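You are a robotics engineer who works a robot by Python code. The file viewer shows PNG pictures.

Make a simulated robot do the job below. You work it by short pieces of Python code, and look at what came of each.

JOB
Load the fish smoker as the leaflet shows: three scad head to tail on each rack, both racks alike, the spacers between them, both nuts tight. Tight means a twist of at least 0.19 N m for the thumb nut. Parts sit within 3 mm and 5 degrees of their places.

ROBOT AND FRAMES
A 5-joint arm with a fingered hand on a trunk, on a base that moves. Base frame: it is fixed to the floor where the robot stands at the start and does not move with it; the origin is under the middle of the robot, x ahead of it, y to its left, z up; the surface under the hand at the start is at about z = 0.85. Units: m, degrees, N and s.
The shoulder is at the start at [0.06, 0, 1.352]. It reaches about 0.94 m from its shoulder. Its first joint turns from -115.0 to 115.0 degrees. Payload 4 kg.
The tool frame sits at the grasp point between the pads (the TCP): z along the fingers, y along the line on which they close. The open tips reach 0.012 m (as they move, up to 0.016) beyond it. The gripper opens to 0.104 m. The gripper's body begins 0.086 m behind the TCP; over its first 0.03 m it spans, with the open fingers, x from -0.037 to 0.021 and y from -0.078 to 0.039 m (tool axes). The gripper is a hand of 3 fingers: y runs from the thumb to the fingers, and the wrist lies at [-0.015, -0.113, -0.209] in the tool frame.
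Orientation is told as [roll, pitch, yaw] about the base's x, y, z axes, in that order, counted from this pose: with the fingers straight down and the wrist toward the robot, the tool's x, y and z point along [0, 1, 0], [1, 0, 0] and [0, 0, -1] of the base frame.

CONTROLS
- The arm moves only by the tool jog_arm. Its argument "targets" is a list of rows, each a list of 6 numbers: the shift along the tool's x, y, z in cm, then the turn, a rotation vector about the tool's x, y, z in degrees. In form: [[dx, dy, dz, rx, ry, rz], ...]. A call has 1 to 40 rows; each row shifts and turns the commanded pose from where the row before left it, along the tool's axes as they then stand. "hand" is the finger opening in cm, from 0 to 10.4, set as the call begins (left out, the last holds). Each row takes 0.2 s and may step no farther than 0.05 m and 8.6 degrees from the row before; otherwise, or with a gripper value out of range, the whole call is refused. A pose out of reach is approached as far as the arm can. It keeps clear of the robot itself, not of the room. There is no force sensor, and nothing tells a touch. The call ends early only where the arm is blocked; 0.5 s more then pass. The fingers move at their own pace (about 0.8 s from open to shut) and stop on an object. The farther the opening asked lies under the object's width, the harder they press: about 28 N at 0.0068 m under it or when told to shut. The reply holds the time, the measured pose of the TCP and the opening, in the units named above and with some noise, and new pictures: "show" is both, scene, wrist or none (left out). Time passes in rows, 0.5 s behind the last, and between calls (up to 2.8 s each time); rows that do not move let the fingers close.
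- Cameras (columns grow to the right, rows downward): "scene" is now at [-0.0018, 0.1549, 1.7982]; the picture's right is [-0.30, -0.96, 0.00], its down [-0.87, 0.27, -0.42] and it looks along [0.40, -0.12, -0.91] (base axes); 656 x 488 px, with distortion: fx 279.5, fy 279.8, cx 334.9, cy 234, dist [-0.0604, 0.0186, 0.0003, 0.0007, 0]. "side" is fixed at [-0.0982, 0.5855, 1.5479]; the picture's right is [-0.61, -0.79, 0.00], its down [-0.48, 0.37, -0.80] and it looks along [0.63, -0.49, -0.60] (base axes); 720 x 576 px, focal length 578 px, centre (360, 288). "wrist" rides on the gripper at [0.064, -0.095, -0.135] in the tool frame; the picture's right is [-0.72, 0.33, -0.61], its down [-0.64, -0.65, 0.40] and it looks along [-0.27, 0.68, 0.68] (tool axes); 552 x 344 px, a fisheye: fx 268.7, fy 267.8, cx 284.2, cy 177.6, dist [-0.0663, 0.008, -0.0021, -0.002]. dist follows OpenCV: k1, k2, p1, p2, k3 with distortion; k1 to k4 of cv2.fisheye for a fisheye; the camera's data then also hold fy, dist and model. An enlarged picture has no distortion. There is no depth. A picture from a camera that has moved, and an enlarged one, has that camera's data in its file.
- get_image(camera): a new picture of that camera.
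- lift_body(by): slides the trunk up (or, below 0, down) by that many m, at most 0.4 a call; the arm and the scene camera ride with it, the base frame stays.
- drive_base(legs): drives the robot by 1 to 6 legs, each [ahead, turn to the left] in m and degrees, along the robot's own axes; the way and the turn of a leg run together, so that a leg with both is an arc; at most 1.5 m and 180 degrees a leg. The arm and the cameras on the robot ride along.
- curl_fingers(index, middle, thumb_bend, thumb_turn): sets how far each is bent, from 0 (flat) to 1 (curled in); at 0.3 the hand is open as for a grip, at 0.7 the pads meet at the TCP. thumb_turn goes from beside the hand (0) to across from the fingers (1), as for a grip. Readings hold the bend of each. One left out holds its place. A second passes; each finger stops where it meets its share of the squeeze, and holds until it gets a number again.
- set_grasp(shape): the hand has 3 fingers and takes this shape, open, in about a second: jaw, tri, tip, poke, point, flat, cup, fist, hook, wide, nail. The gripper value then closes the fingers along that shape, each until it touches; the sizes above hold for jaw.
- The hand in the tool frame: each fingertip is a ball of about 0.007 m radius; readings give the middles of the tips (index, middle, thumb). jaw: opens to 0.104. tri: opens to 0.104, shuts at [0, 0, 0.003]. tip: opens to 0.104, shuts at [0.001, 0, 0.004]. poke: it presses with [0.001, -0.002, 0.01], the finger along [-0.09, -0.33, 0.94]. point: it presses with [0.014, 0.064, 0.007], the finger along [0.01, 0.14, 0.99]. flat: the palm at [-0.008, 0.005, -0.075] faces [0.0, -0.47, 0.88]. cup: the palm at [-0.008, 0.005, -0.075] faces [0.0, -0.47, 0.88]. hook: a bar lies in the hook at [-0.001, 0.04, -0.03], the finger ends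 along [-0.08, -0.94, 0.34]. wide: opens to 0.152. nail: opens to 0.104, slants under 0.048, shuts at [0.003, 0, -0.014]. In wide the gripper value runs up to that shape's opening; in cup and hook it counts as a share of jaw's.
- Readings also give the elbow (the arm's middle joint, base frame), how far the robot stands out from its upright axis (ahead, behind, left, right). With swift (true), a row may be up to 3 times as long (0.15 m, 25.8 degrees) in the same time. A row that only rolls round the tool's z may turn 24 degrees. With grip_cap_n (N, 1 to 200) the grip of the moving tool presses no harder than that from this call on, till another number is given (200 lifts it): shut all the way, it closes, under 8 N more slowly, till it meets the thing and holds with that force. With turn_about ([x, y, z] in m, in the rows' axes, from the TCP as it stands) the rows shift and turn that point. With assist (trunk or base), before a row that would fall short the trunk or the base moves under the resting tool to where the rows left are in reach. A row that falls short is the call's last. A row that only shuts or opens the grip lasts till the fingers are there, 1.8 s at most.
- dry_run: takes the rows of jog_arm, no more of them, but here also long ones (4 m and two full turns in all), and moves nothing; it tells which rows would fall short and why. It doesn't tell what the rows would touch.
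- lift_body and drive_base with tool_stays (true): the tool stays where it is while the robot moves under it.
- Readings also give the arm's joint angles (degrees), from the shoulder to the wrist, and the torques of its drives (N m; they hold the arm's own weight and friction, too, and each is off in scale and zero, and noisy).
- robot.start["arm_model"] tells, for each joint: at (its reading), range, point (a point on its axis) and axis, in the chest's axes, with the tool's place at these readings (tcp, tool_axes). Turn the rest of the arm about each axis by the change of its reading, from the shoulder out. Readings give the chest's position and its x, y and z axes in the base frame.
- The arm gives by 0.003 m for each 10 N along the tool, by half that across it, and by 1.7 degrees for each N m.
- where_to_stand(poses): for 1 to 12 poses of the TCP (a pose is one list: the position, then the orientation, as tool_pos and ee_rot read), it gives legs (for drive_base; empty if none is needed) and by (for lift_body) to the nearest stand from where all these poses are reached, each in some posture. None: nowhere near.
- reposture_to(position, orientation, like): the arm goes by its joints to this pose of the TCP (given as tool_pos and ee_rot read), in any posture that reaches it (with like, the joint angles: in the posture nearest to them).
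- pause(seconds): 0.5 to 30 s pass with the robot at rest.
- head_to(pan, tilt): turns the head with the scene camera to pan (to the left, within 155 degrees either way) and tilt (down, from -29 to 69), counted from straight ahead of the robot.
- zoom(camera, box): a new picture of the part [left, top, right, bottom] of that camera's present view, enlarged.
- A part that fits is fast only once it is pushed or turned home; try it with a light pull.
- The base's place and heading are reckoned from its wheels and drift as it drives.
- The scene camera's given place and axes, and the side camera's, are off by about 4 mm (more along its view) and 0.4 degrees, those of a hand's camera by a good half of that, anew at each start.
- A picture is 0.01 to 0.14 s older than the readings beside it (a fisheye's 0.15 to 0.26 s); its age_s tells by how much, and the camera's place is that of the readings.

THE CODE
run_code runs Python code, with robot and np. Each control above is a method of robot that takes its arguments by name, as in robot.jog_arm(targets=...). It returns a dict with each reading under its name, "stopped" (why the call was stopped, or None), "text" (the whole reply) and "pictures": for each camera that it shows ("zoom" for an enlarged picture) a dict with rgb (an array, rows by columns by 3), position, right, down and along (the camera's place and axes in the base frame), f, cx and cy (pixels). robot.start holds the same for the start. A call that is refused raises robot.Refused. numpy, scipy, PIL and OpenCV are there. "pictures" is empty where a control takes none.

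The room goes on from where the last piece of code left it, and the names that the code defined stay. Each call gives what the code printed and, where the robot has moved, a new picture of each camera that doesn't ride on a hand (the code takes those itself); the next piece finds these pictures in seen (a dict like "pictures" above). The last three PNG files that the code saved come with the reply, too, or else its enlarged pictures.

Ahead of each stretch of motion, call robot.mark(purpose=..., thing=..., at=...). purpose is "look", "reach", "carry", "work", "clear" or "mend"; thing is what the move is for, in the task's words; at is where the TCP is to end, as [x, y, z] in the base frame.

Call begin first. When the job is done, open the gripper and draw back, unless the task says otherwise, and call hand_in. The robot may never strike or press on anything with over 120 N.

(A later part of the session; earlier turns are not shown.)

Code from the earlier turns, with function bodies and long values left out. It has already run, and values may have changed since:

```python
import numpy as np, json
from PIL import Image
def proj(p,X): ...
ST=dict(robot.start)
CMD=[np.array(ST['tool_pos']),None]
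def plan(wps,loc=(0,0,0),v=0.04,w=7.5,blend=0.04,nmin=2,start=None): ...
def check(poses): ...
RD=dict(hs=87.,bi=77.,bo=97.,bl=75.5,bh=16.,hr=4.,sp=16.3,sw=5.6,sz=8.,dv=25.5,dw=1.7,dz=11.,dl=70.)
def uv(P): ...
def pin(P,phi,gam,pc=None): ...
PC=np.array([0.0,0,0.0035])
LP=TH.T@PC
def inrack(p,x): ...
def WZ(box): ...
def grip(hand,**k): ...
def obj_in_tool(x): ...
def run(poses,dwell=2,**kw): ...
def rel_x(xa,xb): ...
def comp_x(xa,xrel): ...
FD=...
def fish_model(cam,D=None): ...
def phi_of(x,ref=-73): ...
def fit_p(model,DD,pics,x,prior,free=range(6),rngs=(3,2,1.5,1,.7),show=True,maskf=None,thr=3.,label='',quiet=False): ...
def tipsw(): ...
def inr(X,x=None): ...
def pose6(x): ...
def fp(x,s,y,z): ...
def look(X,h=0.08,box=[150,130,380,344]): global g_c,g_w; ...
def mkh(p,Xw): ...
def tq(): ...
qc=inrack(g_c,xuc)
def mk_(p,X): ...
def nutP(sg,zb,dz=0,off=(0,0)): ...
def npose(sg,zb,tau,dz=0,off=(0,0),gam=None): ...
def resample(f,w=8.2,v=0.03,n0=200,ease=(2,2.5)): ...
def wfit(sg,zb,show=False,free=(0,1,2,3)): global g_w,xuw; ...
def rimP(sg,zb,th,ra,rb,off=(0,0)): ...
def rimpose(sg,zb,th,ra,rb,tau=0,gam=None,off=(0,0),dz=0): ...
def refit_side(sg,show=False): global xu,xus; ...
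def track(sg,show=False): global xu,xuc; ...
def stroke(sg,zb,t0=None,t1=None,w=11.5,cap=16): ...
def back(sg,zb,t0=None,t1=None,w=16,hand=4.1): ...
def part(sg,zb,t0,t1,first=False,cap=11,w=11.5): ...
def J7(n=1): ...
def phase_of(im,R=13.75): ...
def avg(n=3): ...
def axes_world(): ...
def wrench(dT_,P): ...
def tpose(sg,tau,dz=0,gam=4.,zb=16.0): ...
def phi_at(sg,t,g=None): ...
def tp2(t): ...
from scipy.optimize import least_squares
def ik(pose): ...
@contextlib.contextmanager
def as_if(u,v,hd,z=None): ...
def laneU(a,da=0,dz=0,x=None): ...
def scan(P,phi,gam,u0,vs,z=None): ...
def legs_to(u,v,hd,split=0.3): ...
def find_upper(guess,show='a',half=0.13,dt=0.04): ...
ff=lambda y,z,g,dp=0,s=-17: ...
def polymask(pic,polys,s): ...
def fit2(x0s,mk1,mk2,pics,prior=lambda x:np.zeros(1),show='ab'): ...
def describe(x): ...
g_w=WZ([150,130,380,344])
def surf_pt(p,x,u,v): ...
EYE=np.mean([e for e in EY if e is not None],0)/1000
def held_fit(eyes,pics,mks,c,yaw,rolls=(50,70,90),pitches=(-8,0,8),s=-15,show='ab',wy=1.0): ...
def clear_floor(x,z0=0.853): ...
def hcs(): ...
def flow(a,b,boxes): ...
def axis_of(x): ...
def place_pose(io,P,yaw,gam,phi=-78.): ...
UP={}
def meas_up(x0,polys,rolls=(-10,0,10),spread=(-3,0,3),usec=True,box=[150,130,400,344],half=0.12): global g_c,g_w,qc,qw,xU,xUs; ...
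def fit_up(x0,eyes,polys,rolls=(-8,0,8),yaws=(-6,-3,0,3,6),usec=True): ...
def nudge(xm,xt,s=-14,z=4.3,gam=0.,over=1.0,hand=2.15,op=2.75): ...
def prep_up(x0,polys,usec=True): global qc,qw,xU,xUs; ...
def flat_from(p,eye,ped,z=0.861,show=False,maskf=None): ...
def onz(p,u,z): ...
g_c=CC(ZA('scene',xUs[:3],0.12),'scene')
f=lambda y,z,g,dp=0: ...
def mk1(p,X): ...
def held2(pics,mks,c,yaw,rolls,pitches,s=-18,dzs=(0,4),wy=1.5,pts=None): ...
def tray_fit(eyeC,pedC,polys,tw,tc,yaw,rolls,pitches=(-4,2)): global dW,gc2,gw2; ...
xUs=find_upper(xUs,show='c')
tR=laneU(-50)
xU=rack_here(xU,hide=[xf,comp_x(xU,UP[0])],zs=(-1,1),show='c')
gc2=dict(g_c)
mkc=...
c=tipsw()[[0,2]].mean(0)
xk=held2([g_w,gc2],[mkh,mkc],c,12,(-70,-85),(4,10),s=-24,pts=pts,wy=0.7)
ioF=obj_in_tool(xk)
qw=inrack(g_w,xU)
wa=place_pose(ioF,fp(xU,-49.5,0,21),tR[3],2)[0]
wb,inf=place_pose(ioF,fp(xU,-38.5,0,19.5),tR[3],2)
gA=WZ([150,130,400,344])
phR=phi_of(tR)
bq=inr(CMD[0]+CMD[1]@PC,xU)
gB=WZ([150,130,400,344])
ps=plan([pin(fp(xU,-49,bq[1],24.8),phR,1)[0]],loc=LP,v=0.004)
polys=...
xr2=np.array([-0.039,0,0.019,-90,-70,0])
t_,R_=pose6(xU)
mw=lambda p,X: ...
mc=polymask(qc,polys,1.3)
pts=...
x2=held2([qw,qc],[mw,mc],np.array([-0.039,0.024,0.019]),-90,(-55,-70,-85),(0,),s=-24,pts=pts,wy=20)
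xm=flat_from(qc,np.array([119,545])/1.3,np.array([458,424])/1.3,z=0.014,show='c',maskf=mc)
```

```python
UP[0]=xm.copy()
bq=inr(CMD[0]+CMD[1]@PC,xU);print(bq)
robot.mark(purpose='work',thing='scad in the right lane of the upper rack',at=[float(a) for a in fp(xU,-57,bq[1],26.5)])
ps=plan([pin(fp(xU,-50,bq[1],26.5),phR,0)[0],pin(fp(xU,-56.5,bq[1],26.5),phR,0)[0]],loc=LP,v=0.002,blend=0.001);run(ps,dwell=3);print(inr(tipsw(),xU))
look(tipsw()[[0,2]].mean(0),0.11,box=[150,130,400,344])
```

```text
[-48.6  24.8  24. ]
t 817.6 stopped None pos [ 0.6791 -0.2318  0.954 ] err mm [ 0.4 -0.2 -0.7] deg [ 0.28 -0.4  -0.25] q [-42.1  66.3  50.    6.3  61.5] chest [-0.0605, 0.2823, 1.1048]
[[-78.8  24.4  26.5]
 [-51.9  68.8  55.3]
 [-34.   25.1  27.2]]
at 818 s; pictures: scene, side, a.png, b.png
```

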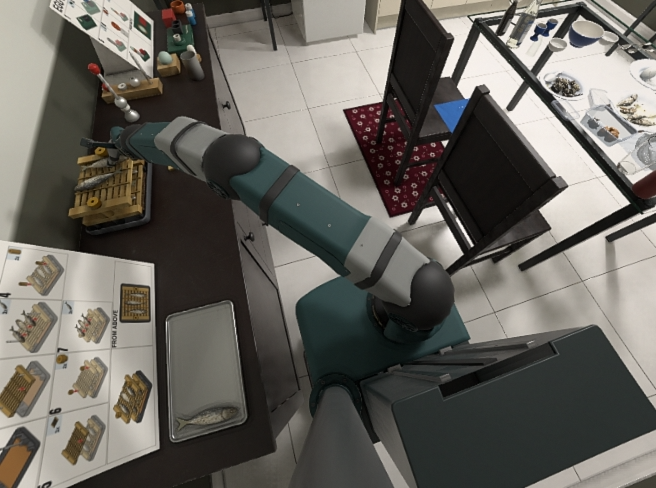

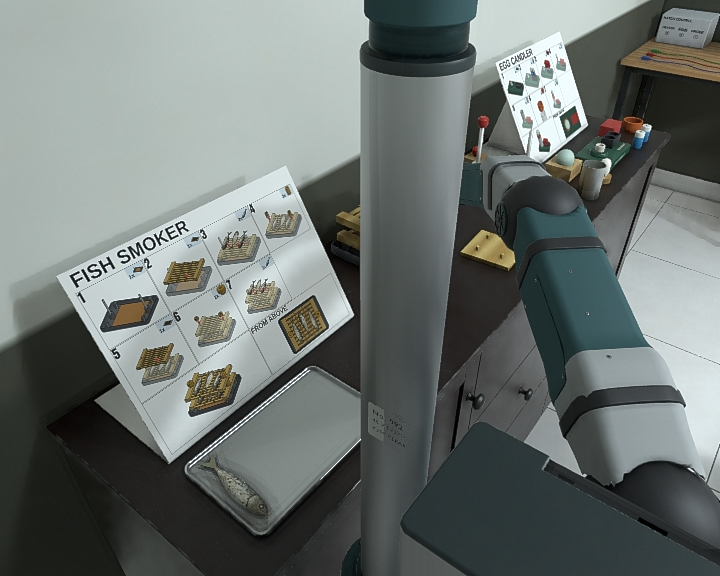

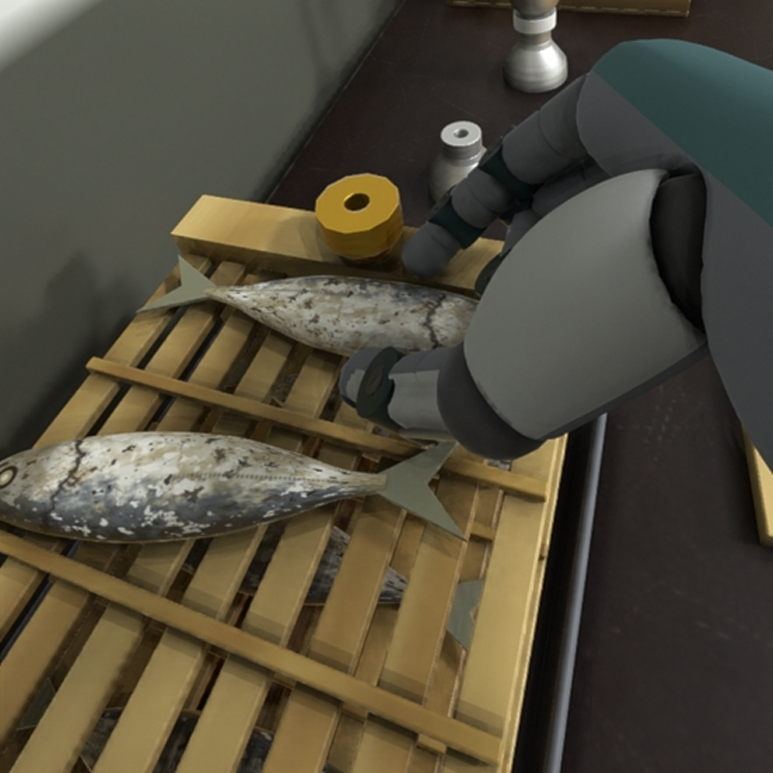

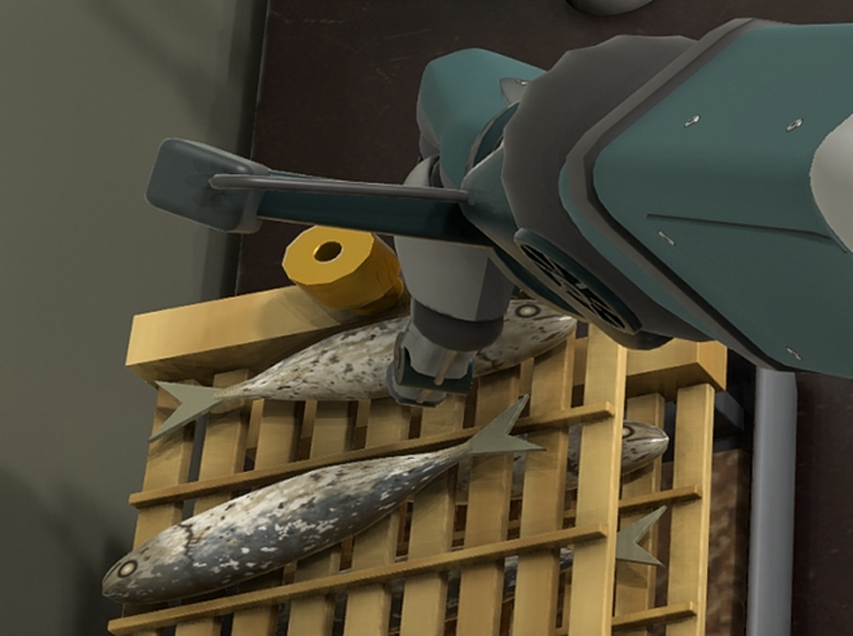

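```python
polys=[[[145,135],[265,165],[410,160],[415,45],[853,0],[853,375],[760,370],[700,345],[620,345],[520,295],[505,340],[475,360],[472,405],[388,408],[396,335],[410,300],[395,240],[245,235],[145,208]]]
xR0=rel_x(xU,laneU(-50));print(xR0)
prep_up(xR0,polys)
def fit_pts(x0,pts,polys,rolls=(-8,0,8),yaws=(-3,0,3),usec=True,show='ab'):
    t,R=pose6(xU);pics=[qw,qc] if usec else [qw];mc=polymask(qc,polys,1.3) if usec else None
    mf=lambda p,X:mkh(g_w,X@R.T+t) if p is qw else mc(p,X)
    def prior(x):
        r=np.radians(x[4]);tt,RR=pose6(x);e=[]
        for k,Xm,u in pts:
            p=qw if k=='w' else qc;e+=list((proj(p,(tt+RR@np.array(Xm)/1e3)[None])[0]-np.array(u)/(1.4 if k=='w' else 1.3))*np.linalg.norm(tt-p['position'])*1000/p['f']/1.0)
        return np.r_[e,(x[2]*1000-6-np.hypot(13.4*np.sin(r),8*np.cos(r)))/0.7,x[5]/3]
    res=[]
    xa=least_squares(lambda y:np.r_[prior(y),y[4]/10,(y[3]-x0[3])/30],np.array(x0,float),x_scale=[1e-3]*3+[1]*3).x
    for ro in rolls:
        for dy in yaws:
            x=xa.copy();x[4]=ro;x[3]+=dy*0.4
            try: res.append(fit_p(fish_model,FD,pics,x,prior,maskf=mf,show=False,quiet=True,rngs=(2,1.2,.7)))
            except Exception as e: pass
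    res.sort(key=lambda a:-a[1])
    for x,s_ in res[:3]: print(round(s_),np.round(x[:3]*1000,1),np.round(x[3:],1))
    x=fit_p(fish_model,FD,pics,res[0][0],prior,maskf=mf,rngs=(.7,),show=show,label='fish')[0]
    print('a,b,z',np.round(x[:3]*1000,1),'yaw,roll,pitch',np.round(x[3:],1));return x
TA=(66.3,-12.9,0);TB=(66.3,12.9,0);EY=EYE*1000;PD=(46,0,0)
x2=fit_pts(xR0,[('w',TA,(179,254)),('w',TB,(136,311)),('c',TA,(155,381)),('c',TB,(149,442)),('c',EY,(528,311))],polys)
```

```text
[ -0.05    0.      0.014 -90.      0.      0.   ]
rack 855 [   0.6942   -0.1714    0.9249 -258.4729    0.       -0.    ] n [99] med 0.14 score 64 {}
scene rack 848 [   0.697    -0.1707    0.9253 -258.8206    0.       -0.    ] n [103] med 0.20 score 58 {}
76 [-59.4  -1.9  14. ] [-87.6  -1.    0.5]
76 [-59.3  -1.9  14. ] [-87.7  -1.1   0.4]
76 [-59.4  -1.9  14. ] [-87.6  -1.2   0.5]
fish [ -0.0594  -0.0019   0.014  -87.5705  -0.9832   0.4611] n [73, 75] med 0.22 score 76
a,b,z [-59.4  -1.9  14. ] yaw,roll,pitch [-87.6  -1.    0.5]
at 818 s; pictures: a.png, b.png
```

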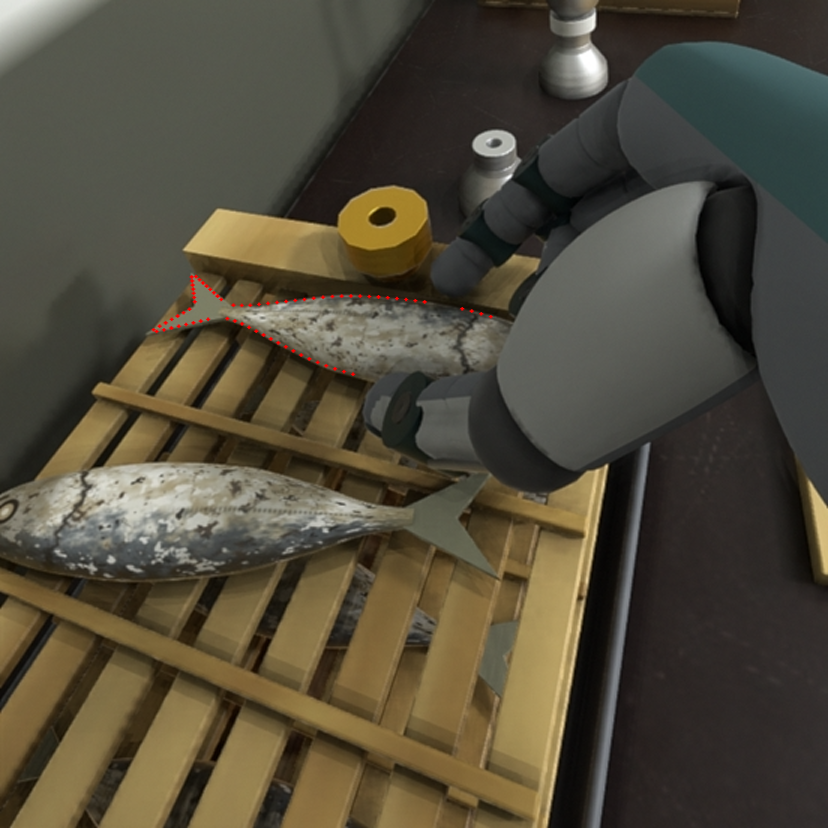

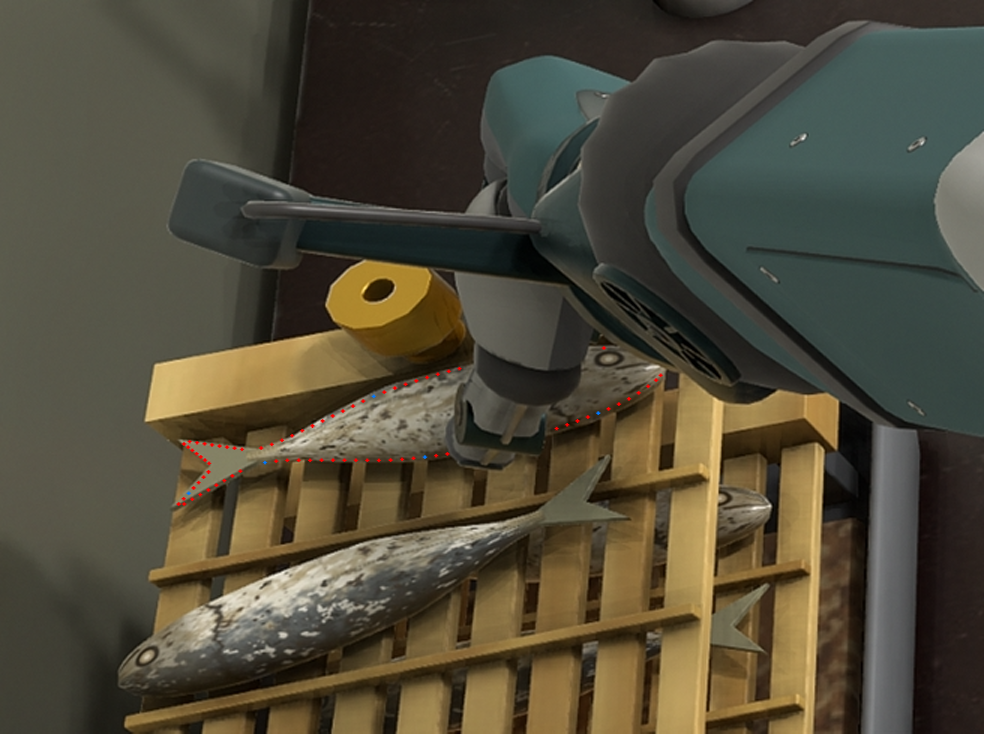

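```python
UP[-50]=x2.copy();x2f=np.r_[x2[:2],0.014,x2[3],0,0]
xw=comp_x(xU,x2f);xg=comp_x(xU,xR0)
print(inr(fp(xw,-22,0,8.6),xU))
w0=pin(fp(xw,-22,0,12.5),phi_of(xw)-1,-1.5);w1=pin(fp(xw,-22,0,8.5),phi_of(xw)-1,-1.5);w2=pin(fp(xg,-22,0,8.3),phi_of(xg),0);print(w1[1],w2[1])
ps=plan([w0[0],w1[0]],loc=LP,v=0.003,blend=0.001);run(ps,dwell=1,hand=1.7,grip_cap_n=3);print(inr(tipsw(),xU)[[0,2]],ST['joint torques'])
ps=plan([w2[0]],loc=LP,v=0.002,w=2);run(ps,dwell=2);print(inr(tipsw(),xU)[[0,2]],ST['joint torques'])
look(tipsw()[[0,2]].mean(0),0.11,box=[150,130,400,344])
```

```text
[-60.4  20.1  22.6]
44.79703334121125 47.090720322551434
t 819.3 stopped None pos [ 0.6835 -0.2354  0.9497] err mm [-0.6 -0.3 -0.2] deg [0.08 0.12 0.04] q [-42.   68.9  44.6   9.8  57.6] chest [-0.0609, 0.2826, 1.1048]
[[-74.5  18.4  24.4]
 [-45.1  20.8  23.2]] [0.32, -22.66, -0.03, -7.89, 0.18, -0.6, -0.15]
t 821.4 stopped None pos [ 0.681  -0.2288  0.9519] err mm [ 0.9 -3.5  2.3] deg [-0.23  0.15  0.07] q [-42.3  66.5  49.8   6.6  60.4] chest [-0.0609, 0.2825, 1.1048]
[[-63.5  22.5  22.4]
 [-34.8  22.3  23.4]] [0.03, -20.62, -0.16, -6.69, 0.15, -0.02, -0.24]
at 821 s; pictures: scene, side, a.png, b.png
```

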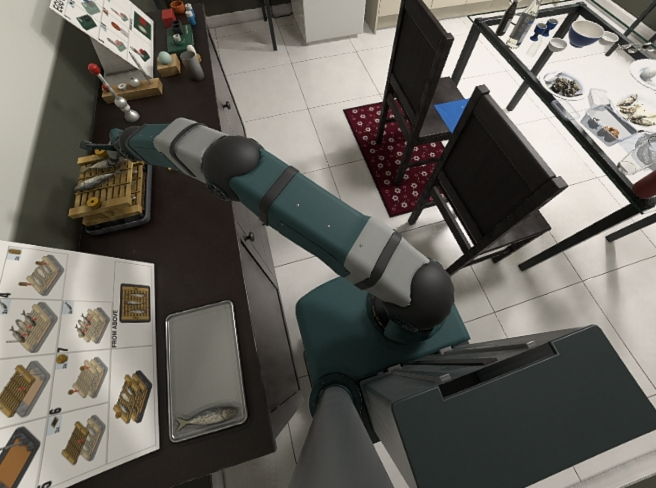

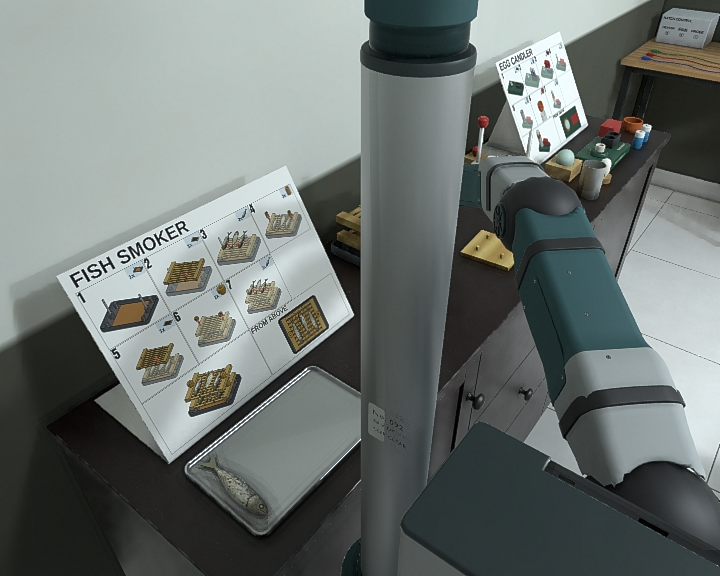

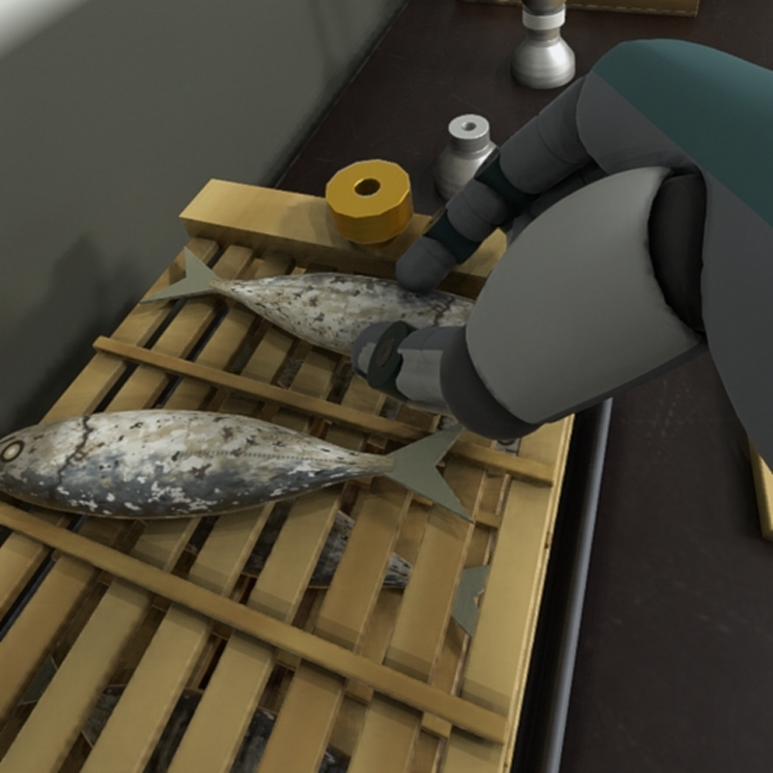

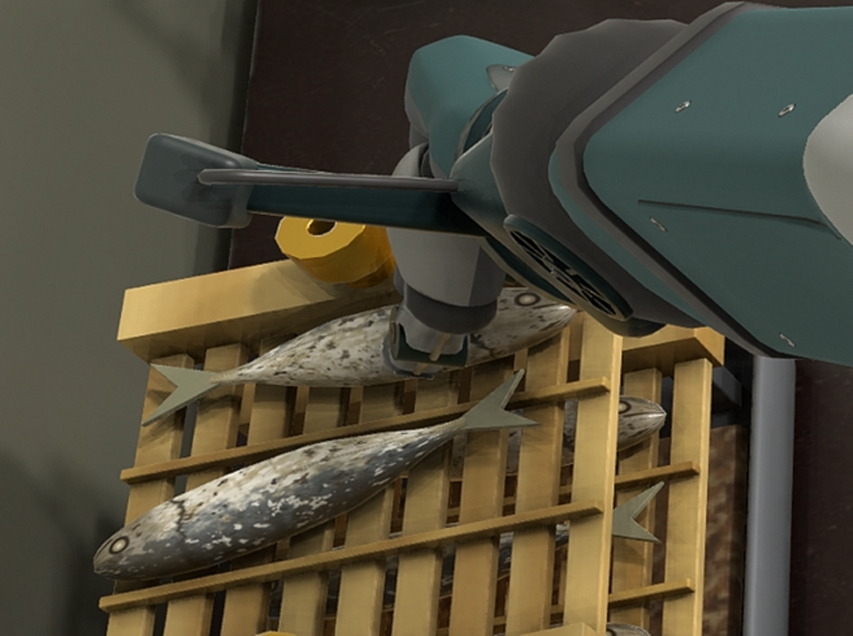

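```python
polys=[[[135,130],[255,160],[400,150],[405,35],[853,0],[853,360],[740,355],[690,335],[620,335],[510,280],[495,325],[470,340],[467,378],[383,380],[390,310],[402,290],[390,235],[240,228],[135,200]]]
xU_keep=xU.copy();del UP[-50]
prep_up(x2,polys);print((xU-xU_keep)[:3]*1000)
x2=fit_pts(xR0,[('w',TA,(185,246)),('w',TB,(139,302)),('c',TA,(150,362)),('c',TB,(142,426)),('c',EY,(526,299))],polys)
print(inr(tipsw(),xU)[[0,2]]);t_,R_=pose6(x2);print((inr(tipsw(),xU)[[0,2]]-t_*1000)@R_)
```

```text
rack 872 [   0.6949   -0.1691    0.9235 -258.7849    0.       -0.    ] n [101] med 0.13 score 69 {}
scene rack 977 [   0.6976   -0.1708    0.9253 -258.7713    0.       -0.    ] n [132] med 0.22 score 68 {}
[ 0.7189  2.361  -1.3585]
77 [-53.7   0.1  14.3] [-89.1  -1.1   0.5]
77 [-53.7   0.1  14.3] [-89.1  -1.1   0.5]
76 [-53.8   0.1  14.3] [-89.1  -1.1   0.5]
fish [ -0.0537   0.0001   0.0143 -89.1316  -1.0464   0.481 ] n [68, 77] med 0.20 score 77
a,b,z [-53.7   0.1  14.3] yaw,roll,pitch [-89.1  -1.    0.5]
[[-65.8  23.3  23.7]
 [-37.1  23.3  24.8]]
[[-23.4527 -11.8754   8.9959]
 [-23.0291  16.7963  10.6234]]
at 821 s; pictures: a.png, b.png
```

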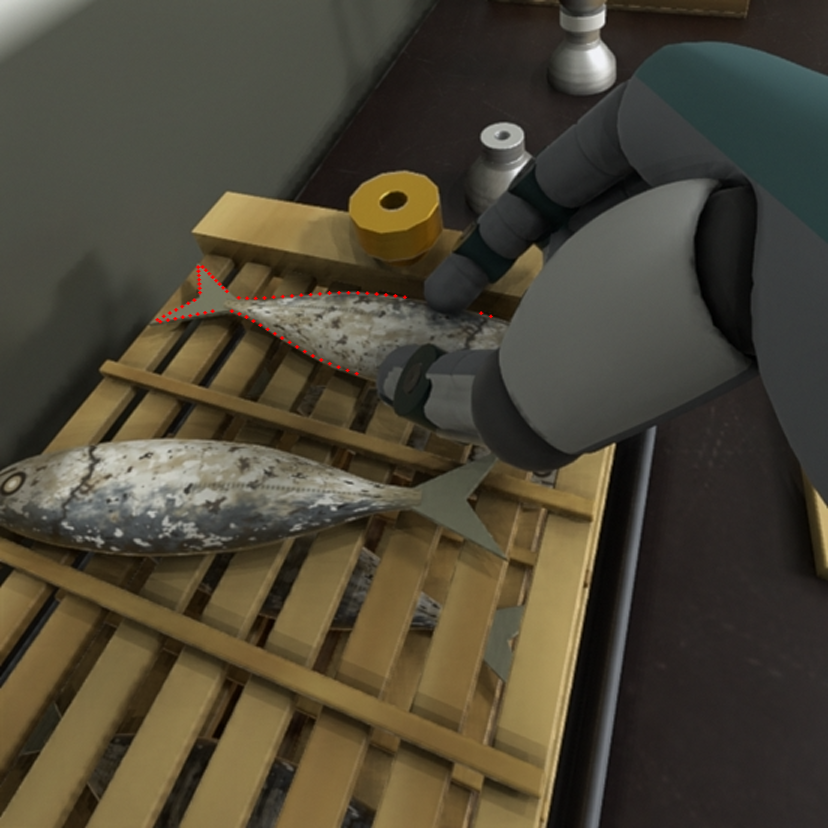

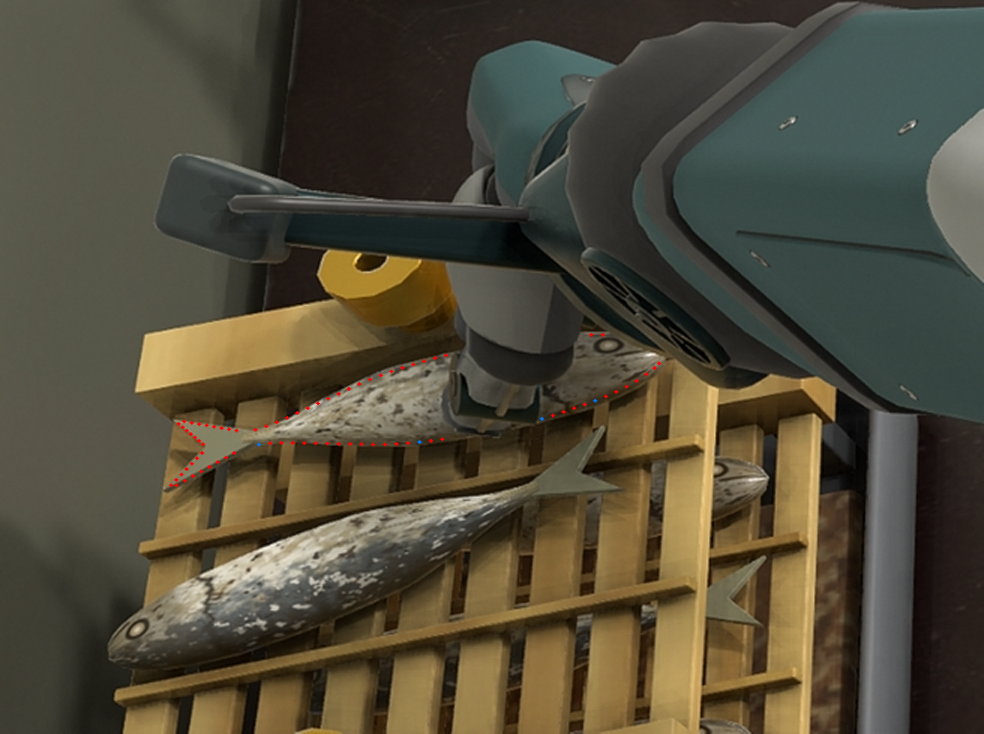

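```python
xU=xU_keep.copy();xg=comp_x(xU,xR0)
w2=pin(fp(xU,-48.3,21,19.8),phi_of(xg),0)
ps=plan([w2[0]],loc=LP,v=0.001,w=2,nmin=4);run(ps,dwell=2,hand=2.5);print(inr(tipsw(),xU)[[0,2]],ST['joint torques'])
look(tipsw()[[0,2]].mean(0),0.11,box=[150,130,400,344])
```

```text
t 823.5 stopped None pos [ 0.6799 -0.225   0.9478] err mm [-0.8 -1.5  0.8] deg [-0.23  0.13  0.07] q [-42.5  66.4  50.8   5.5  60.7] chest [-0.0606, 0.2824, 1.1048]
[[-68.5  20.   20.9]
 [-28.3  21.1  19.7]] [0.61, -23.7, -0.08, -9.21, 0.2, -1.11, -0.11]
at 824 s; pictures: scene, side, a.png, b.png
```

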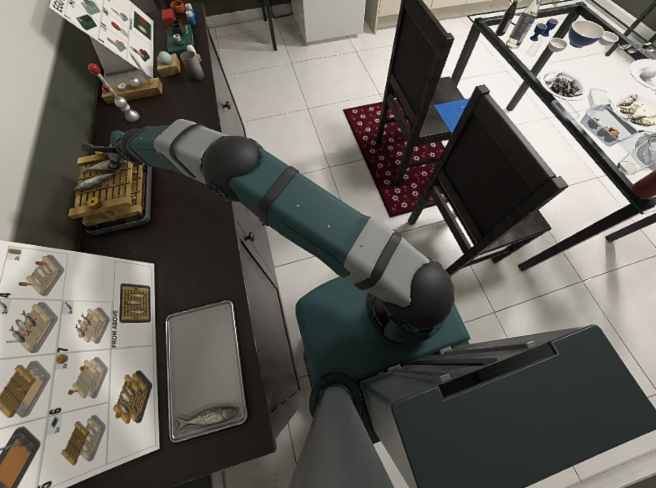

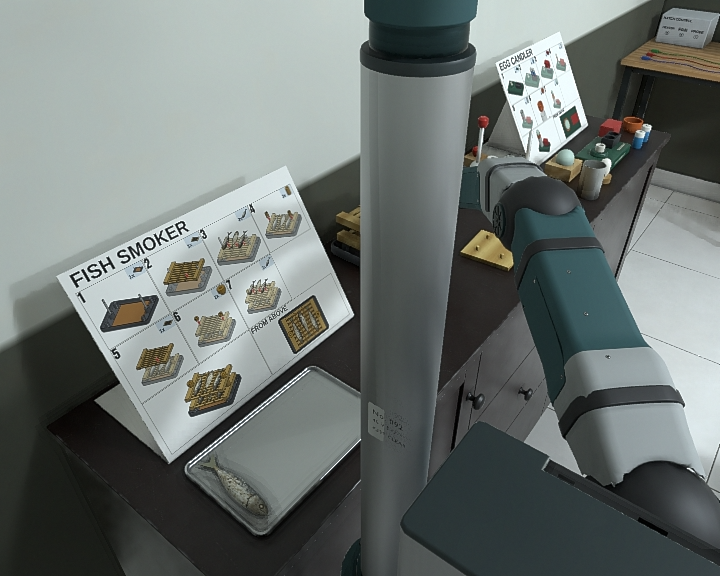

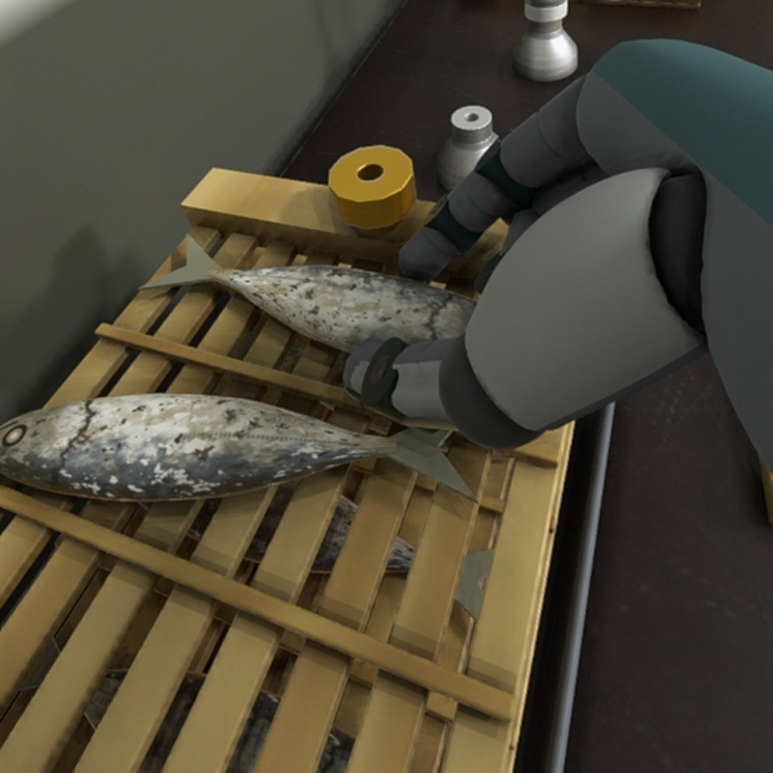

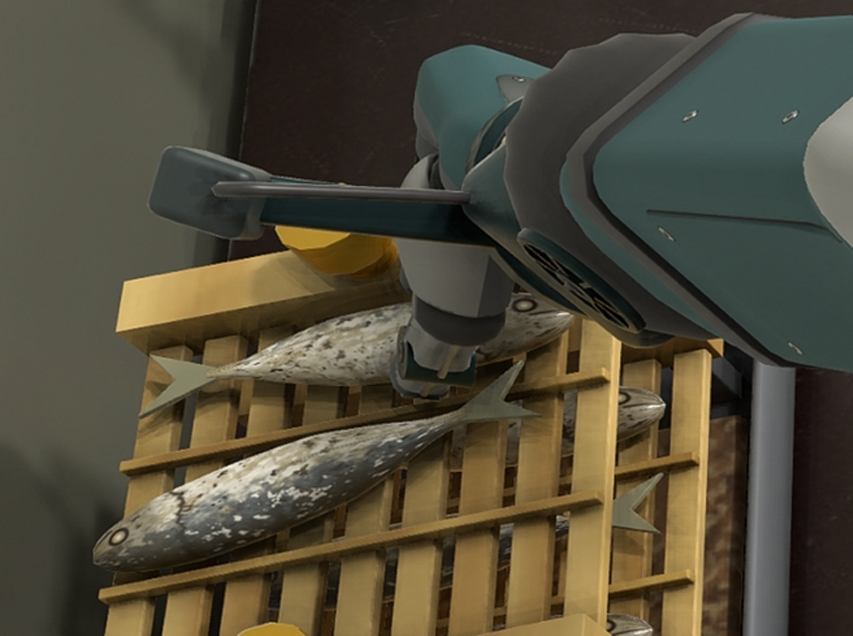

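```python
polys=[[[148,145],[265,172],[410,165],[415,45],[853,0],[853,372],[760,365],[700,345],[620,345],[520,292],[505,335],[478,350],[475,398],[390,400],[396,335],[412,295],[395,240],[245,242],[148,212]]]
prep_up(x2,polys);print((xU-xU_keep)[:3]*1000)
x2=fit_pts(xR0,[('w',TA,(187,233)),('w',TB,(139,288)),('c',TA,(149,354)),('c',TB,(139,417)),('c',EY,(524,305))],polys)
t_,R_=pose6(x2);print((inr(tipsw(),xU)[[0,2]]-t_*1000)@R_)
```

```text
rack 938 [   0.6956   -0.1702    0.9249 -258.6629    0.       -0.    ] n [101] med 0.11 score 74 {}
scene rack 963 [   0.6976   -0.1707    0.9253 -258.6567    0.       -0.    ] n [131] med 0.27 score 64 {}
[1.4902 1.2251 0.0277]
82 [-50.3  -0.4  14.2] [-92.1  -1.9   0.3]
82 [-50.3  -0.4  14.2] [-92.1  -1.9   0.3]
81 [-50.3  -0.4  14.3] [-92.1  -2.    0.3]
fish [ -0.0503  -0.0004   0.0142 -92.0801  -1.9489   0.3332] n [74, 78] med 0.20 score 82
a,b,z [-50.3  -0.4  14.2] yaw,roll,pitch [-92.1  -1.9   0.3]
[[-21.184  -20.175    5.8464]
 [-23.8393  19.9728   5.9964]]
at 824 s; pictures: a.png, b.png
```

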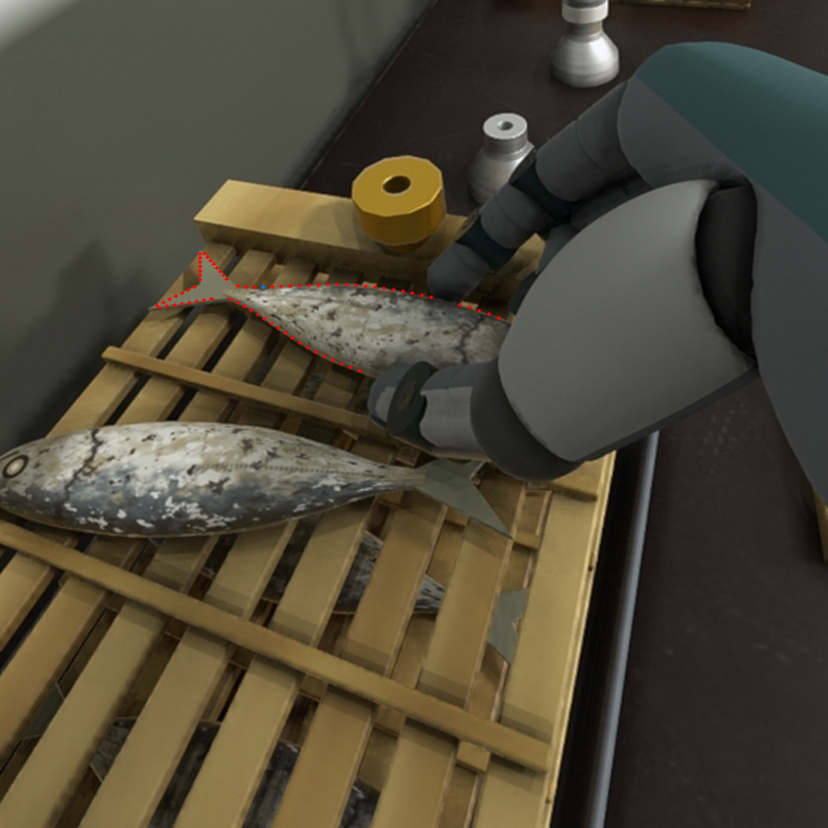

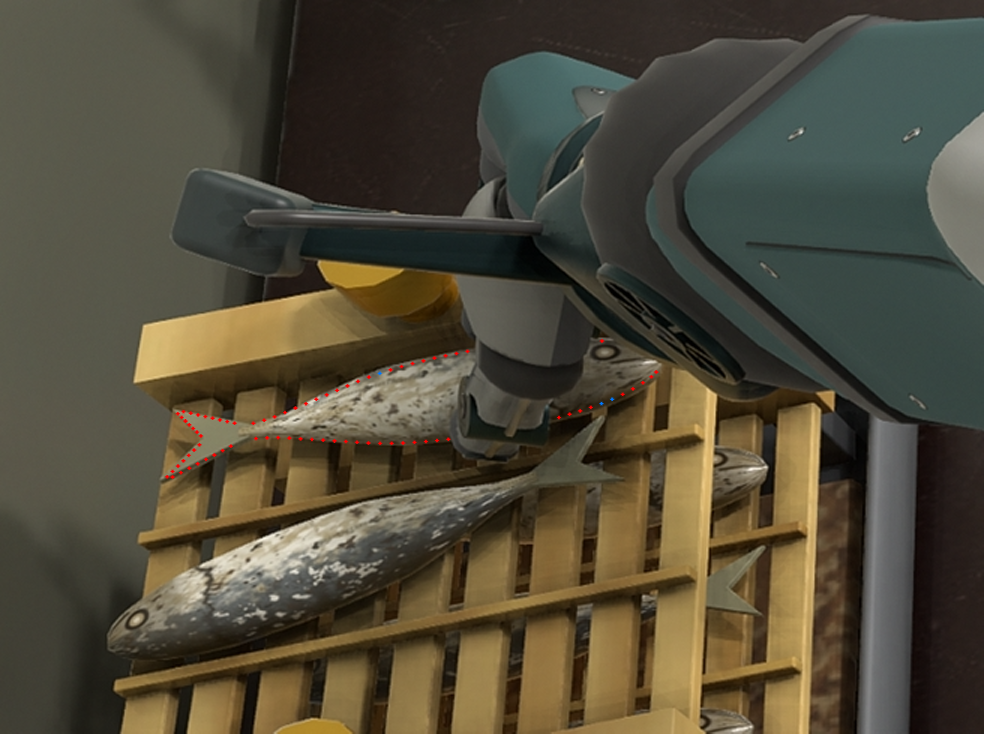

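```python
UP[-50]=x2.copy();xU=(xU+xU_keep)/2
xm=UP[0];xw=comp_x(xU,xm);tM=laneU(0);phM=phi_of(tM)
Pp=CMD[0]+CMD[1]@PC
robot.mark(purpose='mend',thing='scad in the middle lane of the upper rack',at=[float(a) for a in fp(xw,-18,0,4.3)])
w0=pin(Pp+[0,0,0.017],phi_of(xg),0);w1=pin(fp(xw,-18,0,22),phM+12,-1);w2=pin(fp(xw,-18,0,14),phM+12,-1);print(w1[1:],pin(fp(tM,-18,0,4.3),phM+6,0)[1:])
ps=plan([w0[0],w1[0],w2[0]],loc=LP,v=0.012,blend=0.006,w=5);check(ps)
for p in ps: print(inr(p[0]+np.array(ST['fingertips']+[[-0.011,0.03,-0.022]])[[0,2,3]]@p[1].T,xU).tolist())
```

```text
(35.73258308491555, {'az': np.float64(-29.302645466825645), 'roll': np.float64(-49.292569112321615), 'lat': np.float64(1.1684518508892724e-14), 'reach': np.float64(0.6847753946879895)}) (43.934040681983575, {'az': np.float64(-29.929467023880438), 'roll': np.float64(-58.01039584811701), 'lat': np.float64(8.239058050092589e-15), 'reach': np.float64(0.6628091942909503)})
n 10 reach 0.658..0.685 roll [-61. -49.] az [-34. -29.]
[[-69.0, 20.7, 25.4], [-28.8, 21.9, 24.2], [-78.8, 47.9, 33.5]]
[[-68.8, 20.5, 34.3], [-28.6, 21.7, 33.1], [-78.6, 47.7, 42.4]]
[[-61.8, 13.2, 37.8], [-21.7, 15.5, 36.5], [-72.4, 39.9, 46.8]]
[[-53.7, 4.7, 37.8], [-13.7, 8.3, 36.3], [-65.0, 30.7, 47.6]]
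[[-45.6, -3.8, 37.7], [-5.7, 1.1, 36.1], [-57.7, 21.5, 48.4]]
[[-37.4, -12.3, 37.6], [2.3, -6.0, 35.9], [-50.3, 12.3, 49.2]]
[[-29.3, -20.8, 37.5], [10.2, -13.2, 35.8], [-42.8, 3.0, 49.9]]
[[-21.1, -29.3, 37.3], [18.1, -20.3, 35.6], [-35.3, -6.4, 50.5]]
[[-17.5, -33.0, 33.0], [21.5, -23.4, 31.3], [-32.0, -10.5, 46.6]]
[[-17.5, -33.0, 29.2], [21.5, -23.4, 27.6], [-32.0, -10.5, 42.8]]
at 824 s; pictures: none, as the robot has not moved
```

```python
run(ps[:3],dwell=0) if False else None
run(ps,dwell=2)
look(fp(xU,0,0,14),0.11,box=[150,130,400,344])
```

```text
t 826.2 stopped None pos [ 0.7194 -0.165   0.9552] err mm [-0.3 -0.8 -0.5] deg [ 0.08  0.07 -0.23] q [-47.3  71.9  33.8  23.9  49.4] chest [-0.0605, 0.2824, 1.1048]
at 826 s; pictures: scene, side, a.png, b.png
```

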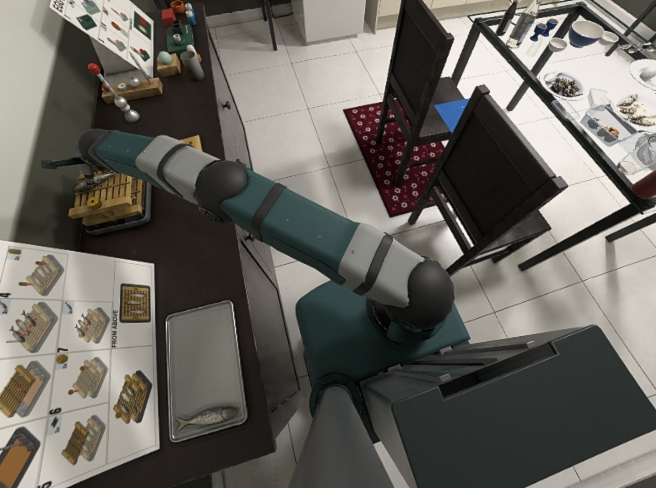

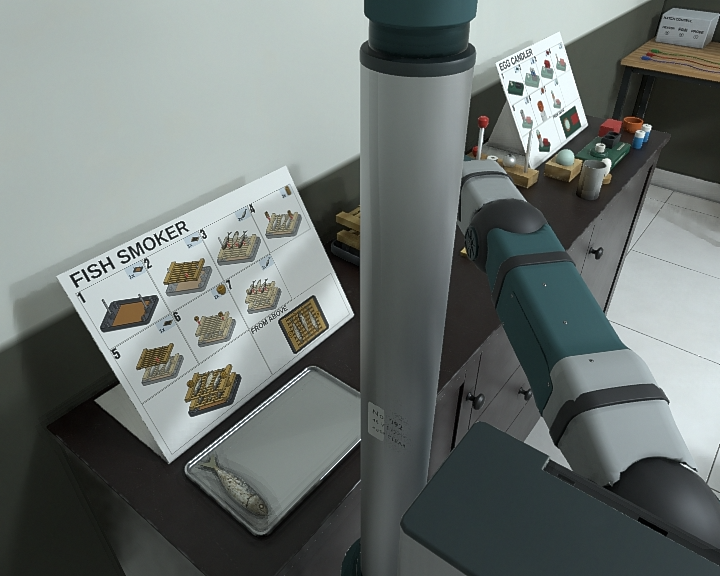

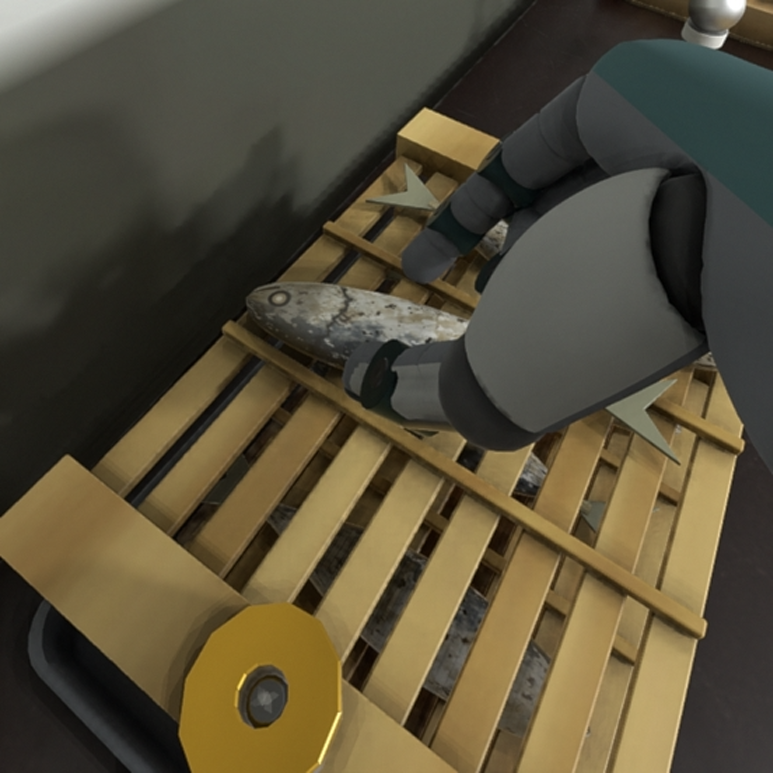

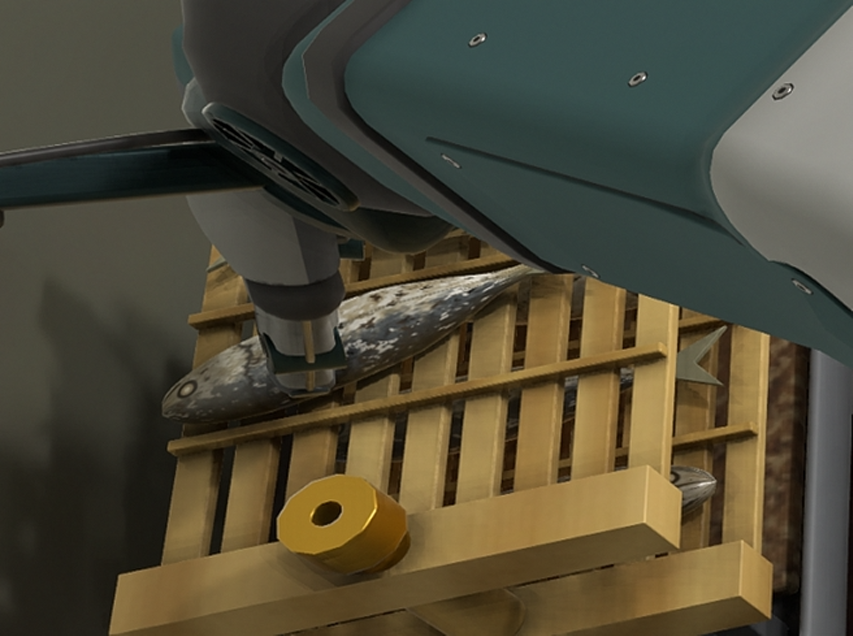

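```python
print('cam uv',uv(g_w['position']),g_w['position'][2])
polys=[[[0,130],[0,215],[190,205],[245,300],[275,395],[340,395],[345,290],[365,245],[440,245],[460,225],[560,275],[853,370],[853,0],[170,0],[180,125]]]
xm=UP.pop(0);prep_up(xm,polys)
xm=fit_pts(xm,[('w',EY,(280,298)),('w',TA,(680,464)),('w',TB,(676,379)),('c',EY,(187,389))],polys);UP[0]=xm
for X,u in((TA,(405,163)),(TB,(367,201))): print(np.round(1000*onz(qw,np.array(u)/1.4,0.014),1),np.round(1000*fp(UP[-50],*X),1))
t_,R_=pose6(xm);print((inr(tipsw(),xU)[[0,2]]-t_*1000)@R_)
```

```text
cam uv [ 0.6147 -0.2475] 1.100892517501933
rack 1136 [   0.6955   -0.1704    0.9252 -258.4061    0.       -0.    ] n [123] med 0.19 score 71 {}
scene rack 1127 [   0.6973   -0.1704    0.9253 -258.7147    0.       -0.    ] n [145] med 0.17 score 88 {}
62 [-2.1 -9.2 14. ] [105.8  -1.2   0.8]
61 [-2.2 -8.4 14.1] [106.9   3.2   2.7]
61 [-2.1 -9.2 14. ] [105.8  -0.6   0.8]
fish [ -0.0021  -0.0092   0.014  105.8189  -1.297    0.8114] n [50, 62] med 0.18 score 63
a,b,z [-2.1 -9.2 14. ] yaw,roll,pitch [105.8  -1.3   0.8]
[-65.1 -65.   14. ] [-65.6 -66.1  14.3]
[-39.5 -65.4  14. ] [-39.8 -67.1  13.4]
[[-17.4216  20.3732  13.7032]
 [-19.633  -18.9981  12.5803]]
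at 826 s; pictures: a.png, b.png
```

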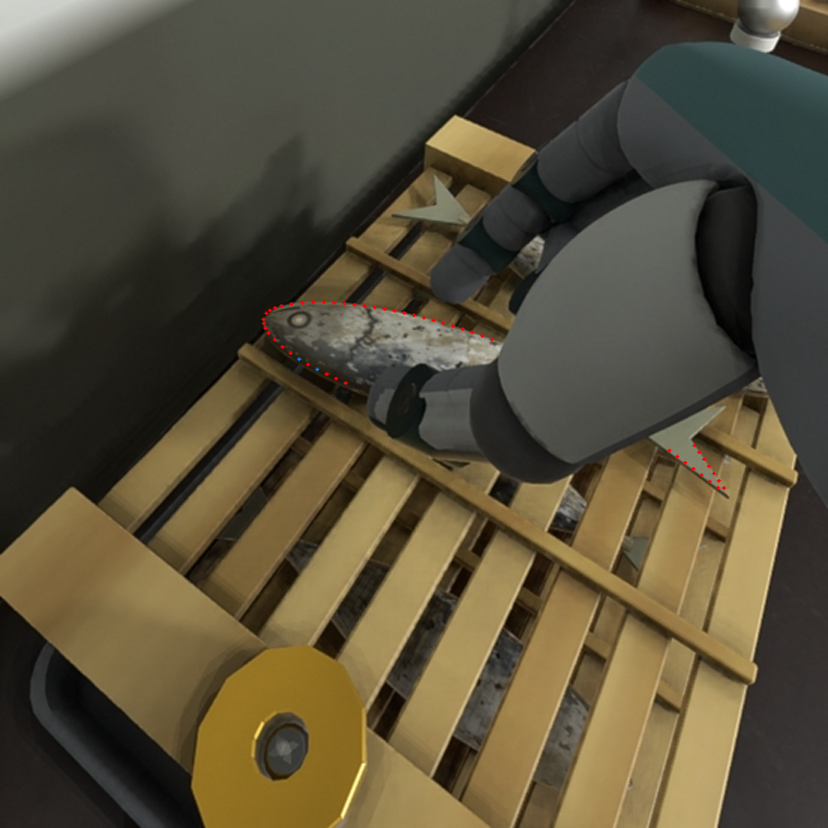

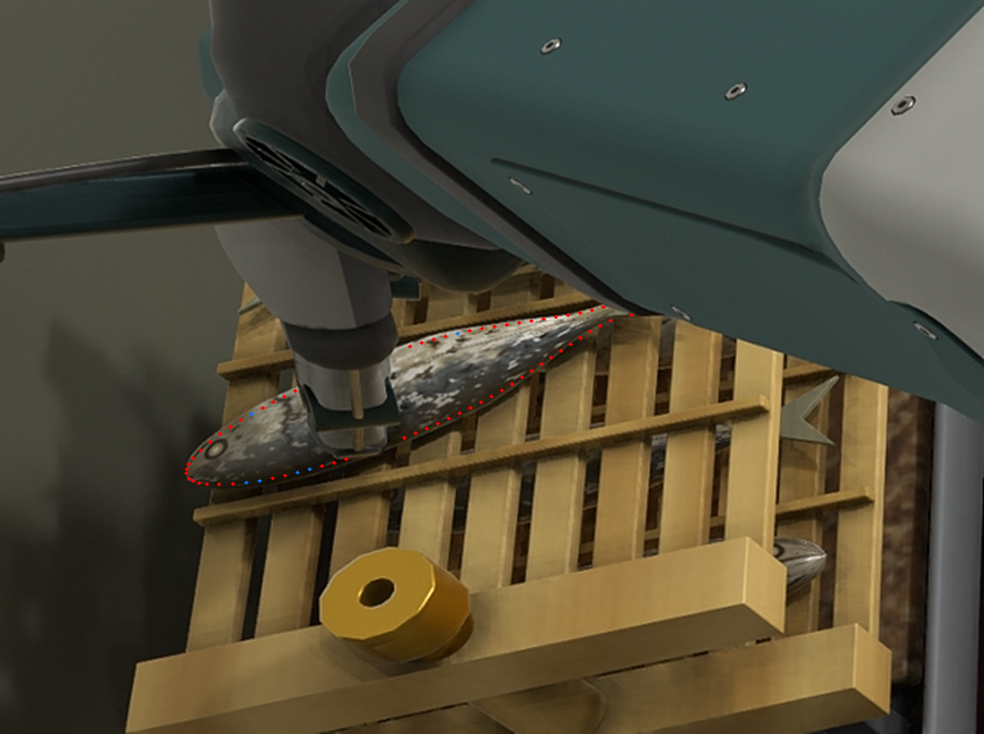

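```python
xm=np.array([-0.0021,-0.0092,0.014,105.8,0,0]);xw=comp_x(xU,xm);tM=laneU(0);phM=phi_of(tM)
ps=plan([pin(fp(xw,-18,0,4.0),phM+13,-1)[0]],loc=LP,v=0.004,w=3);check(ps);run(ps,dwell=1,hand=2.9)
grip(2.15,grip_cap_n=3);print(inr(tipsw(),xU)[[0,2]])
ps=plan([pin(fp(tM,-18,0,4.6),phM+4.5,0)[0]],loc=LP,v=0.0015,w=2);check(ps);run(ps,dwell=2);print(inr(tipsw(),xU)[[0,2]])
gA=WZ([150,130,400,344])
grip(2.9)
look(fp(xU,0,0,14),0.11,box=[150,130,400,344]);Image.fromarray(gA['rgb']).save('c.png')
```

```text
n 5 reach 0.685..0.687 roll [-49. -48.] az [-29. -29.]
t 828.0 stopped None pos [ 0.7188 -0.1629  0.946 ] err mm [-0.3  0.2 -0.1] deg [0.16 0.12 0.01] q [-47.5  73.4  31.9  25.5  47.7] chest [-0.0607, 0.2824, 1.1047]
t 829.3 width 0.021 tips [[0.9, 15.7, 3.6], [-7.9, -3.7, -53.4], [1.2, -20.3, 4.0]] pos [0.7189, -0.1625, 0.9461] [  2.76 -24.44  -9.31  -1.32  -0.12]
[[-12.3 -30.8  18.7]
 [ 22.9 -23.2  17.9]]
n 10 reach 0.658..0.686 roll [-48. -60.] az [-29. -30.]
t 832.1 stopped None pos [ 0.7107 -0.167   0.9463] err mm [0.  0.5 0.1] deg [-0.14  0.13  0.11] q [-46.8  66.3  50.9   6.2  60.2] chest [-0.0607, 0.2827, 1.1048]
[[-17.7 -19.4  18.9]
 [ 23.7 -15.1  19.1]]
t 832.8 width 0.0298 tips [[1.0, 21.2, 4.8], [-8.7, -3.9, -47.2], [0.2, -24.6, 3.1]] pos [0.711, -0.1683, 0.9464] [  1.89 -24.21  -8.92  -1.22  -0.11]
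at 833 s; pictures: scene, side, a.png, b.png, c.png
```

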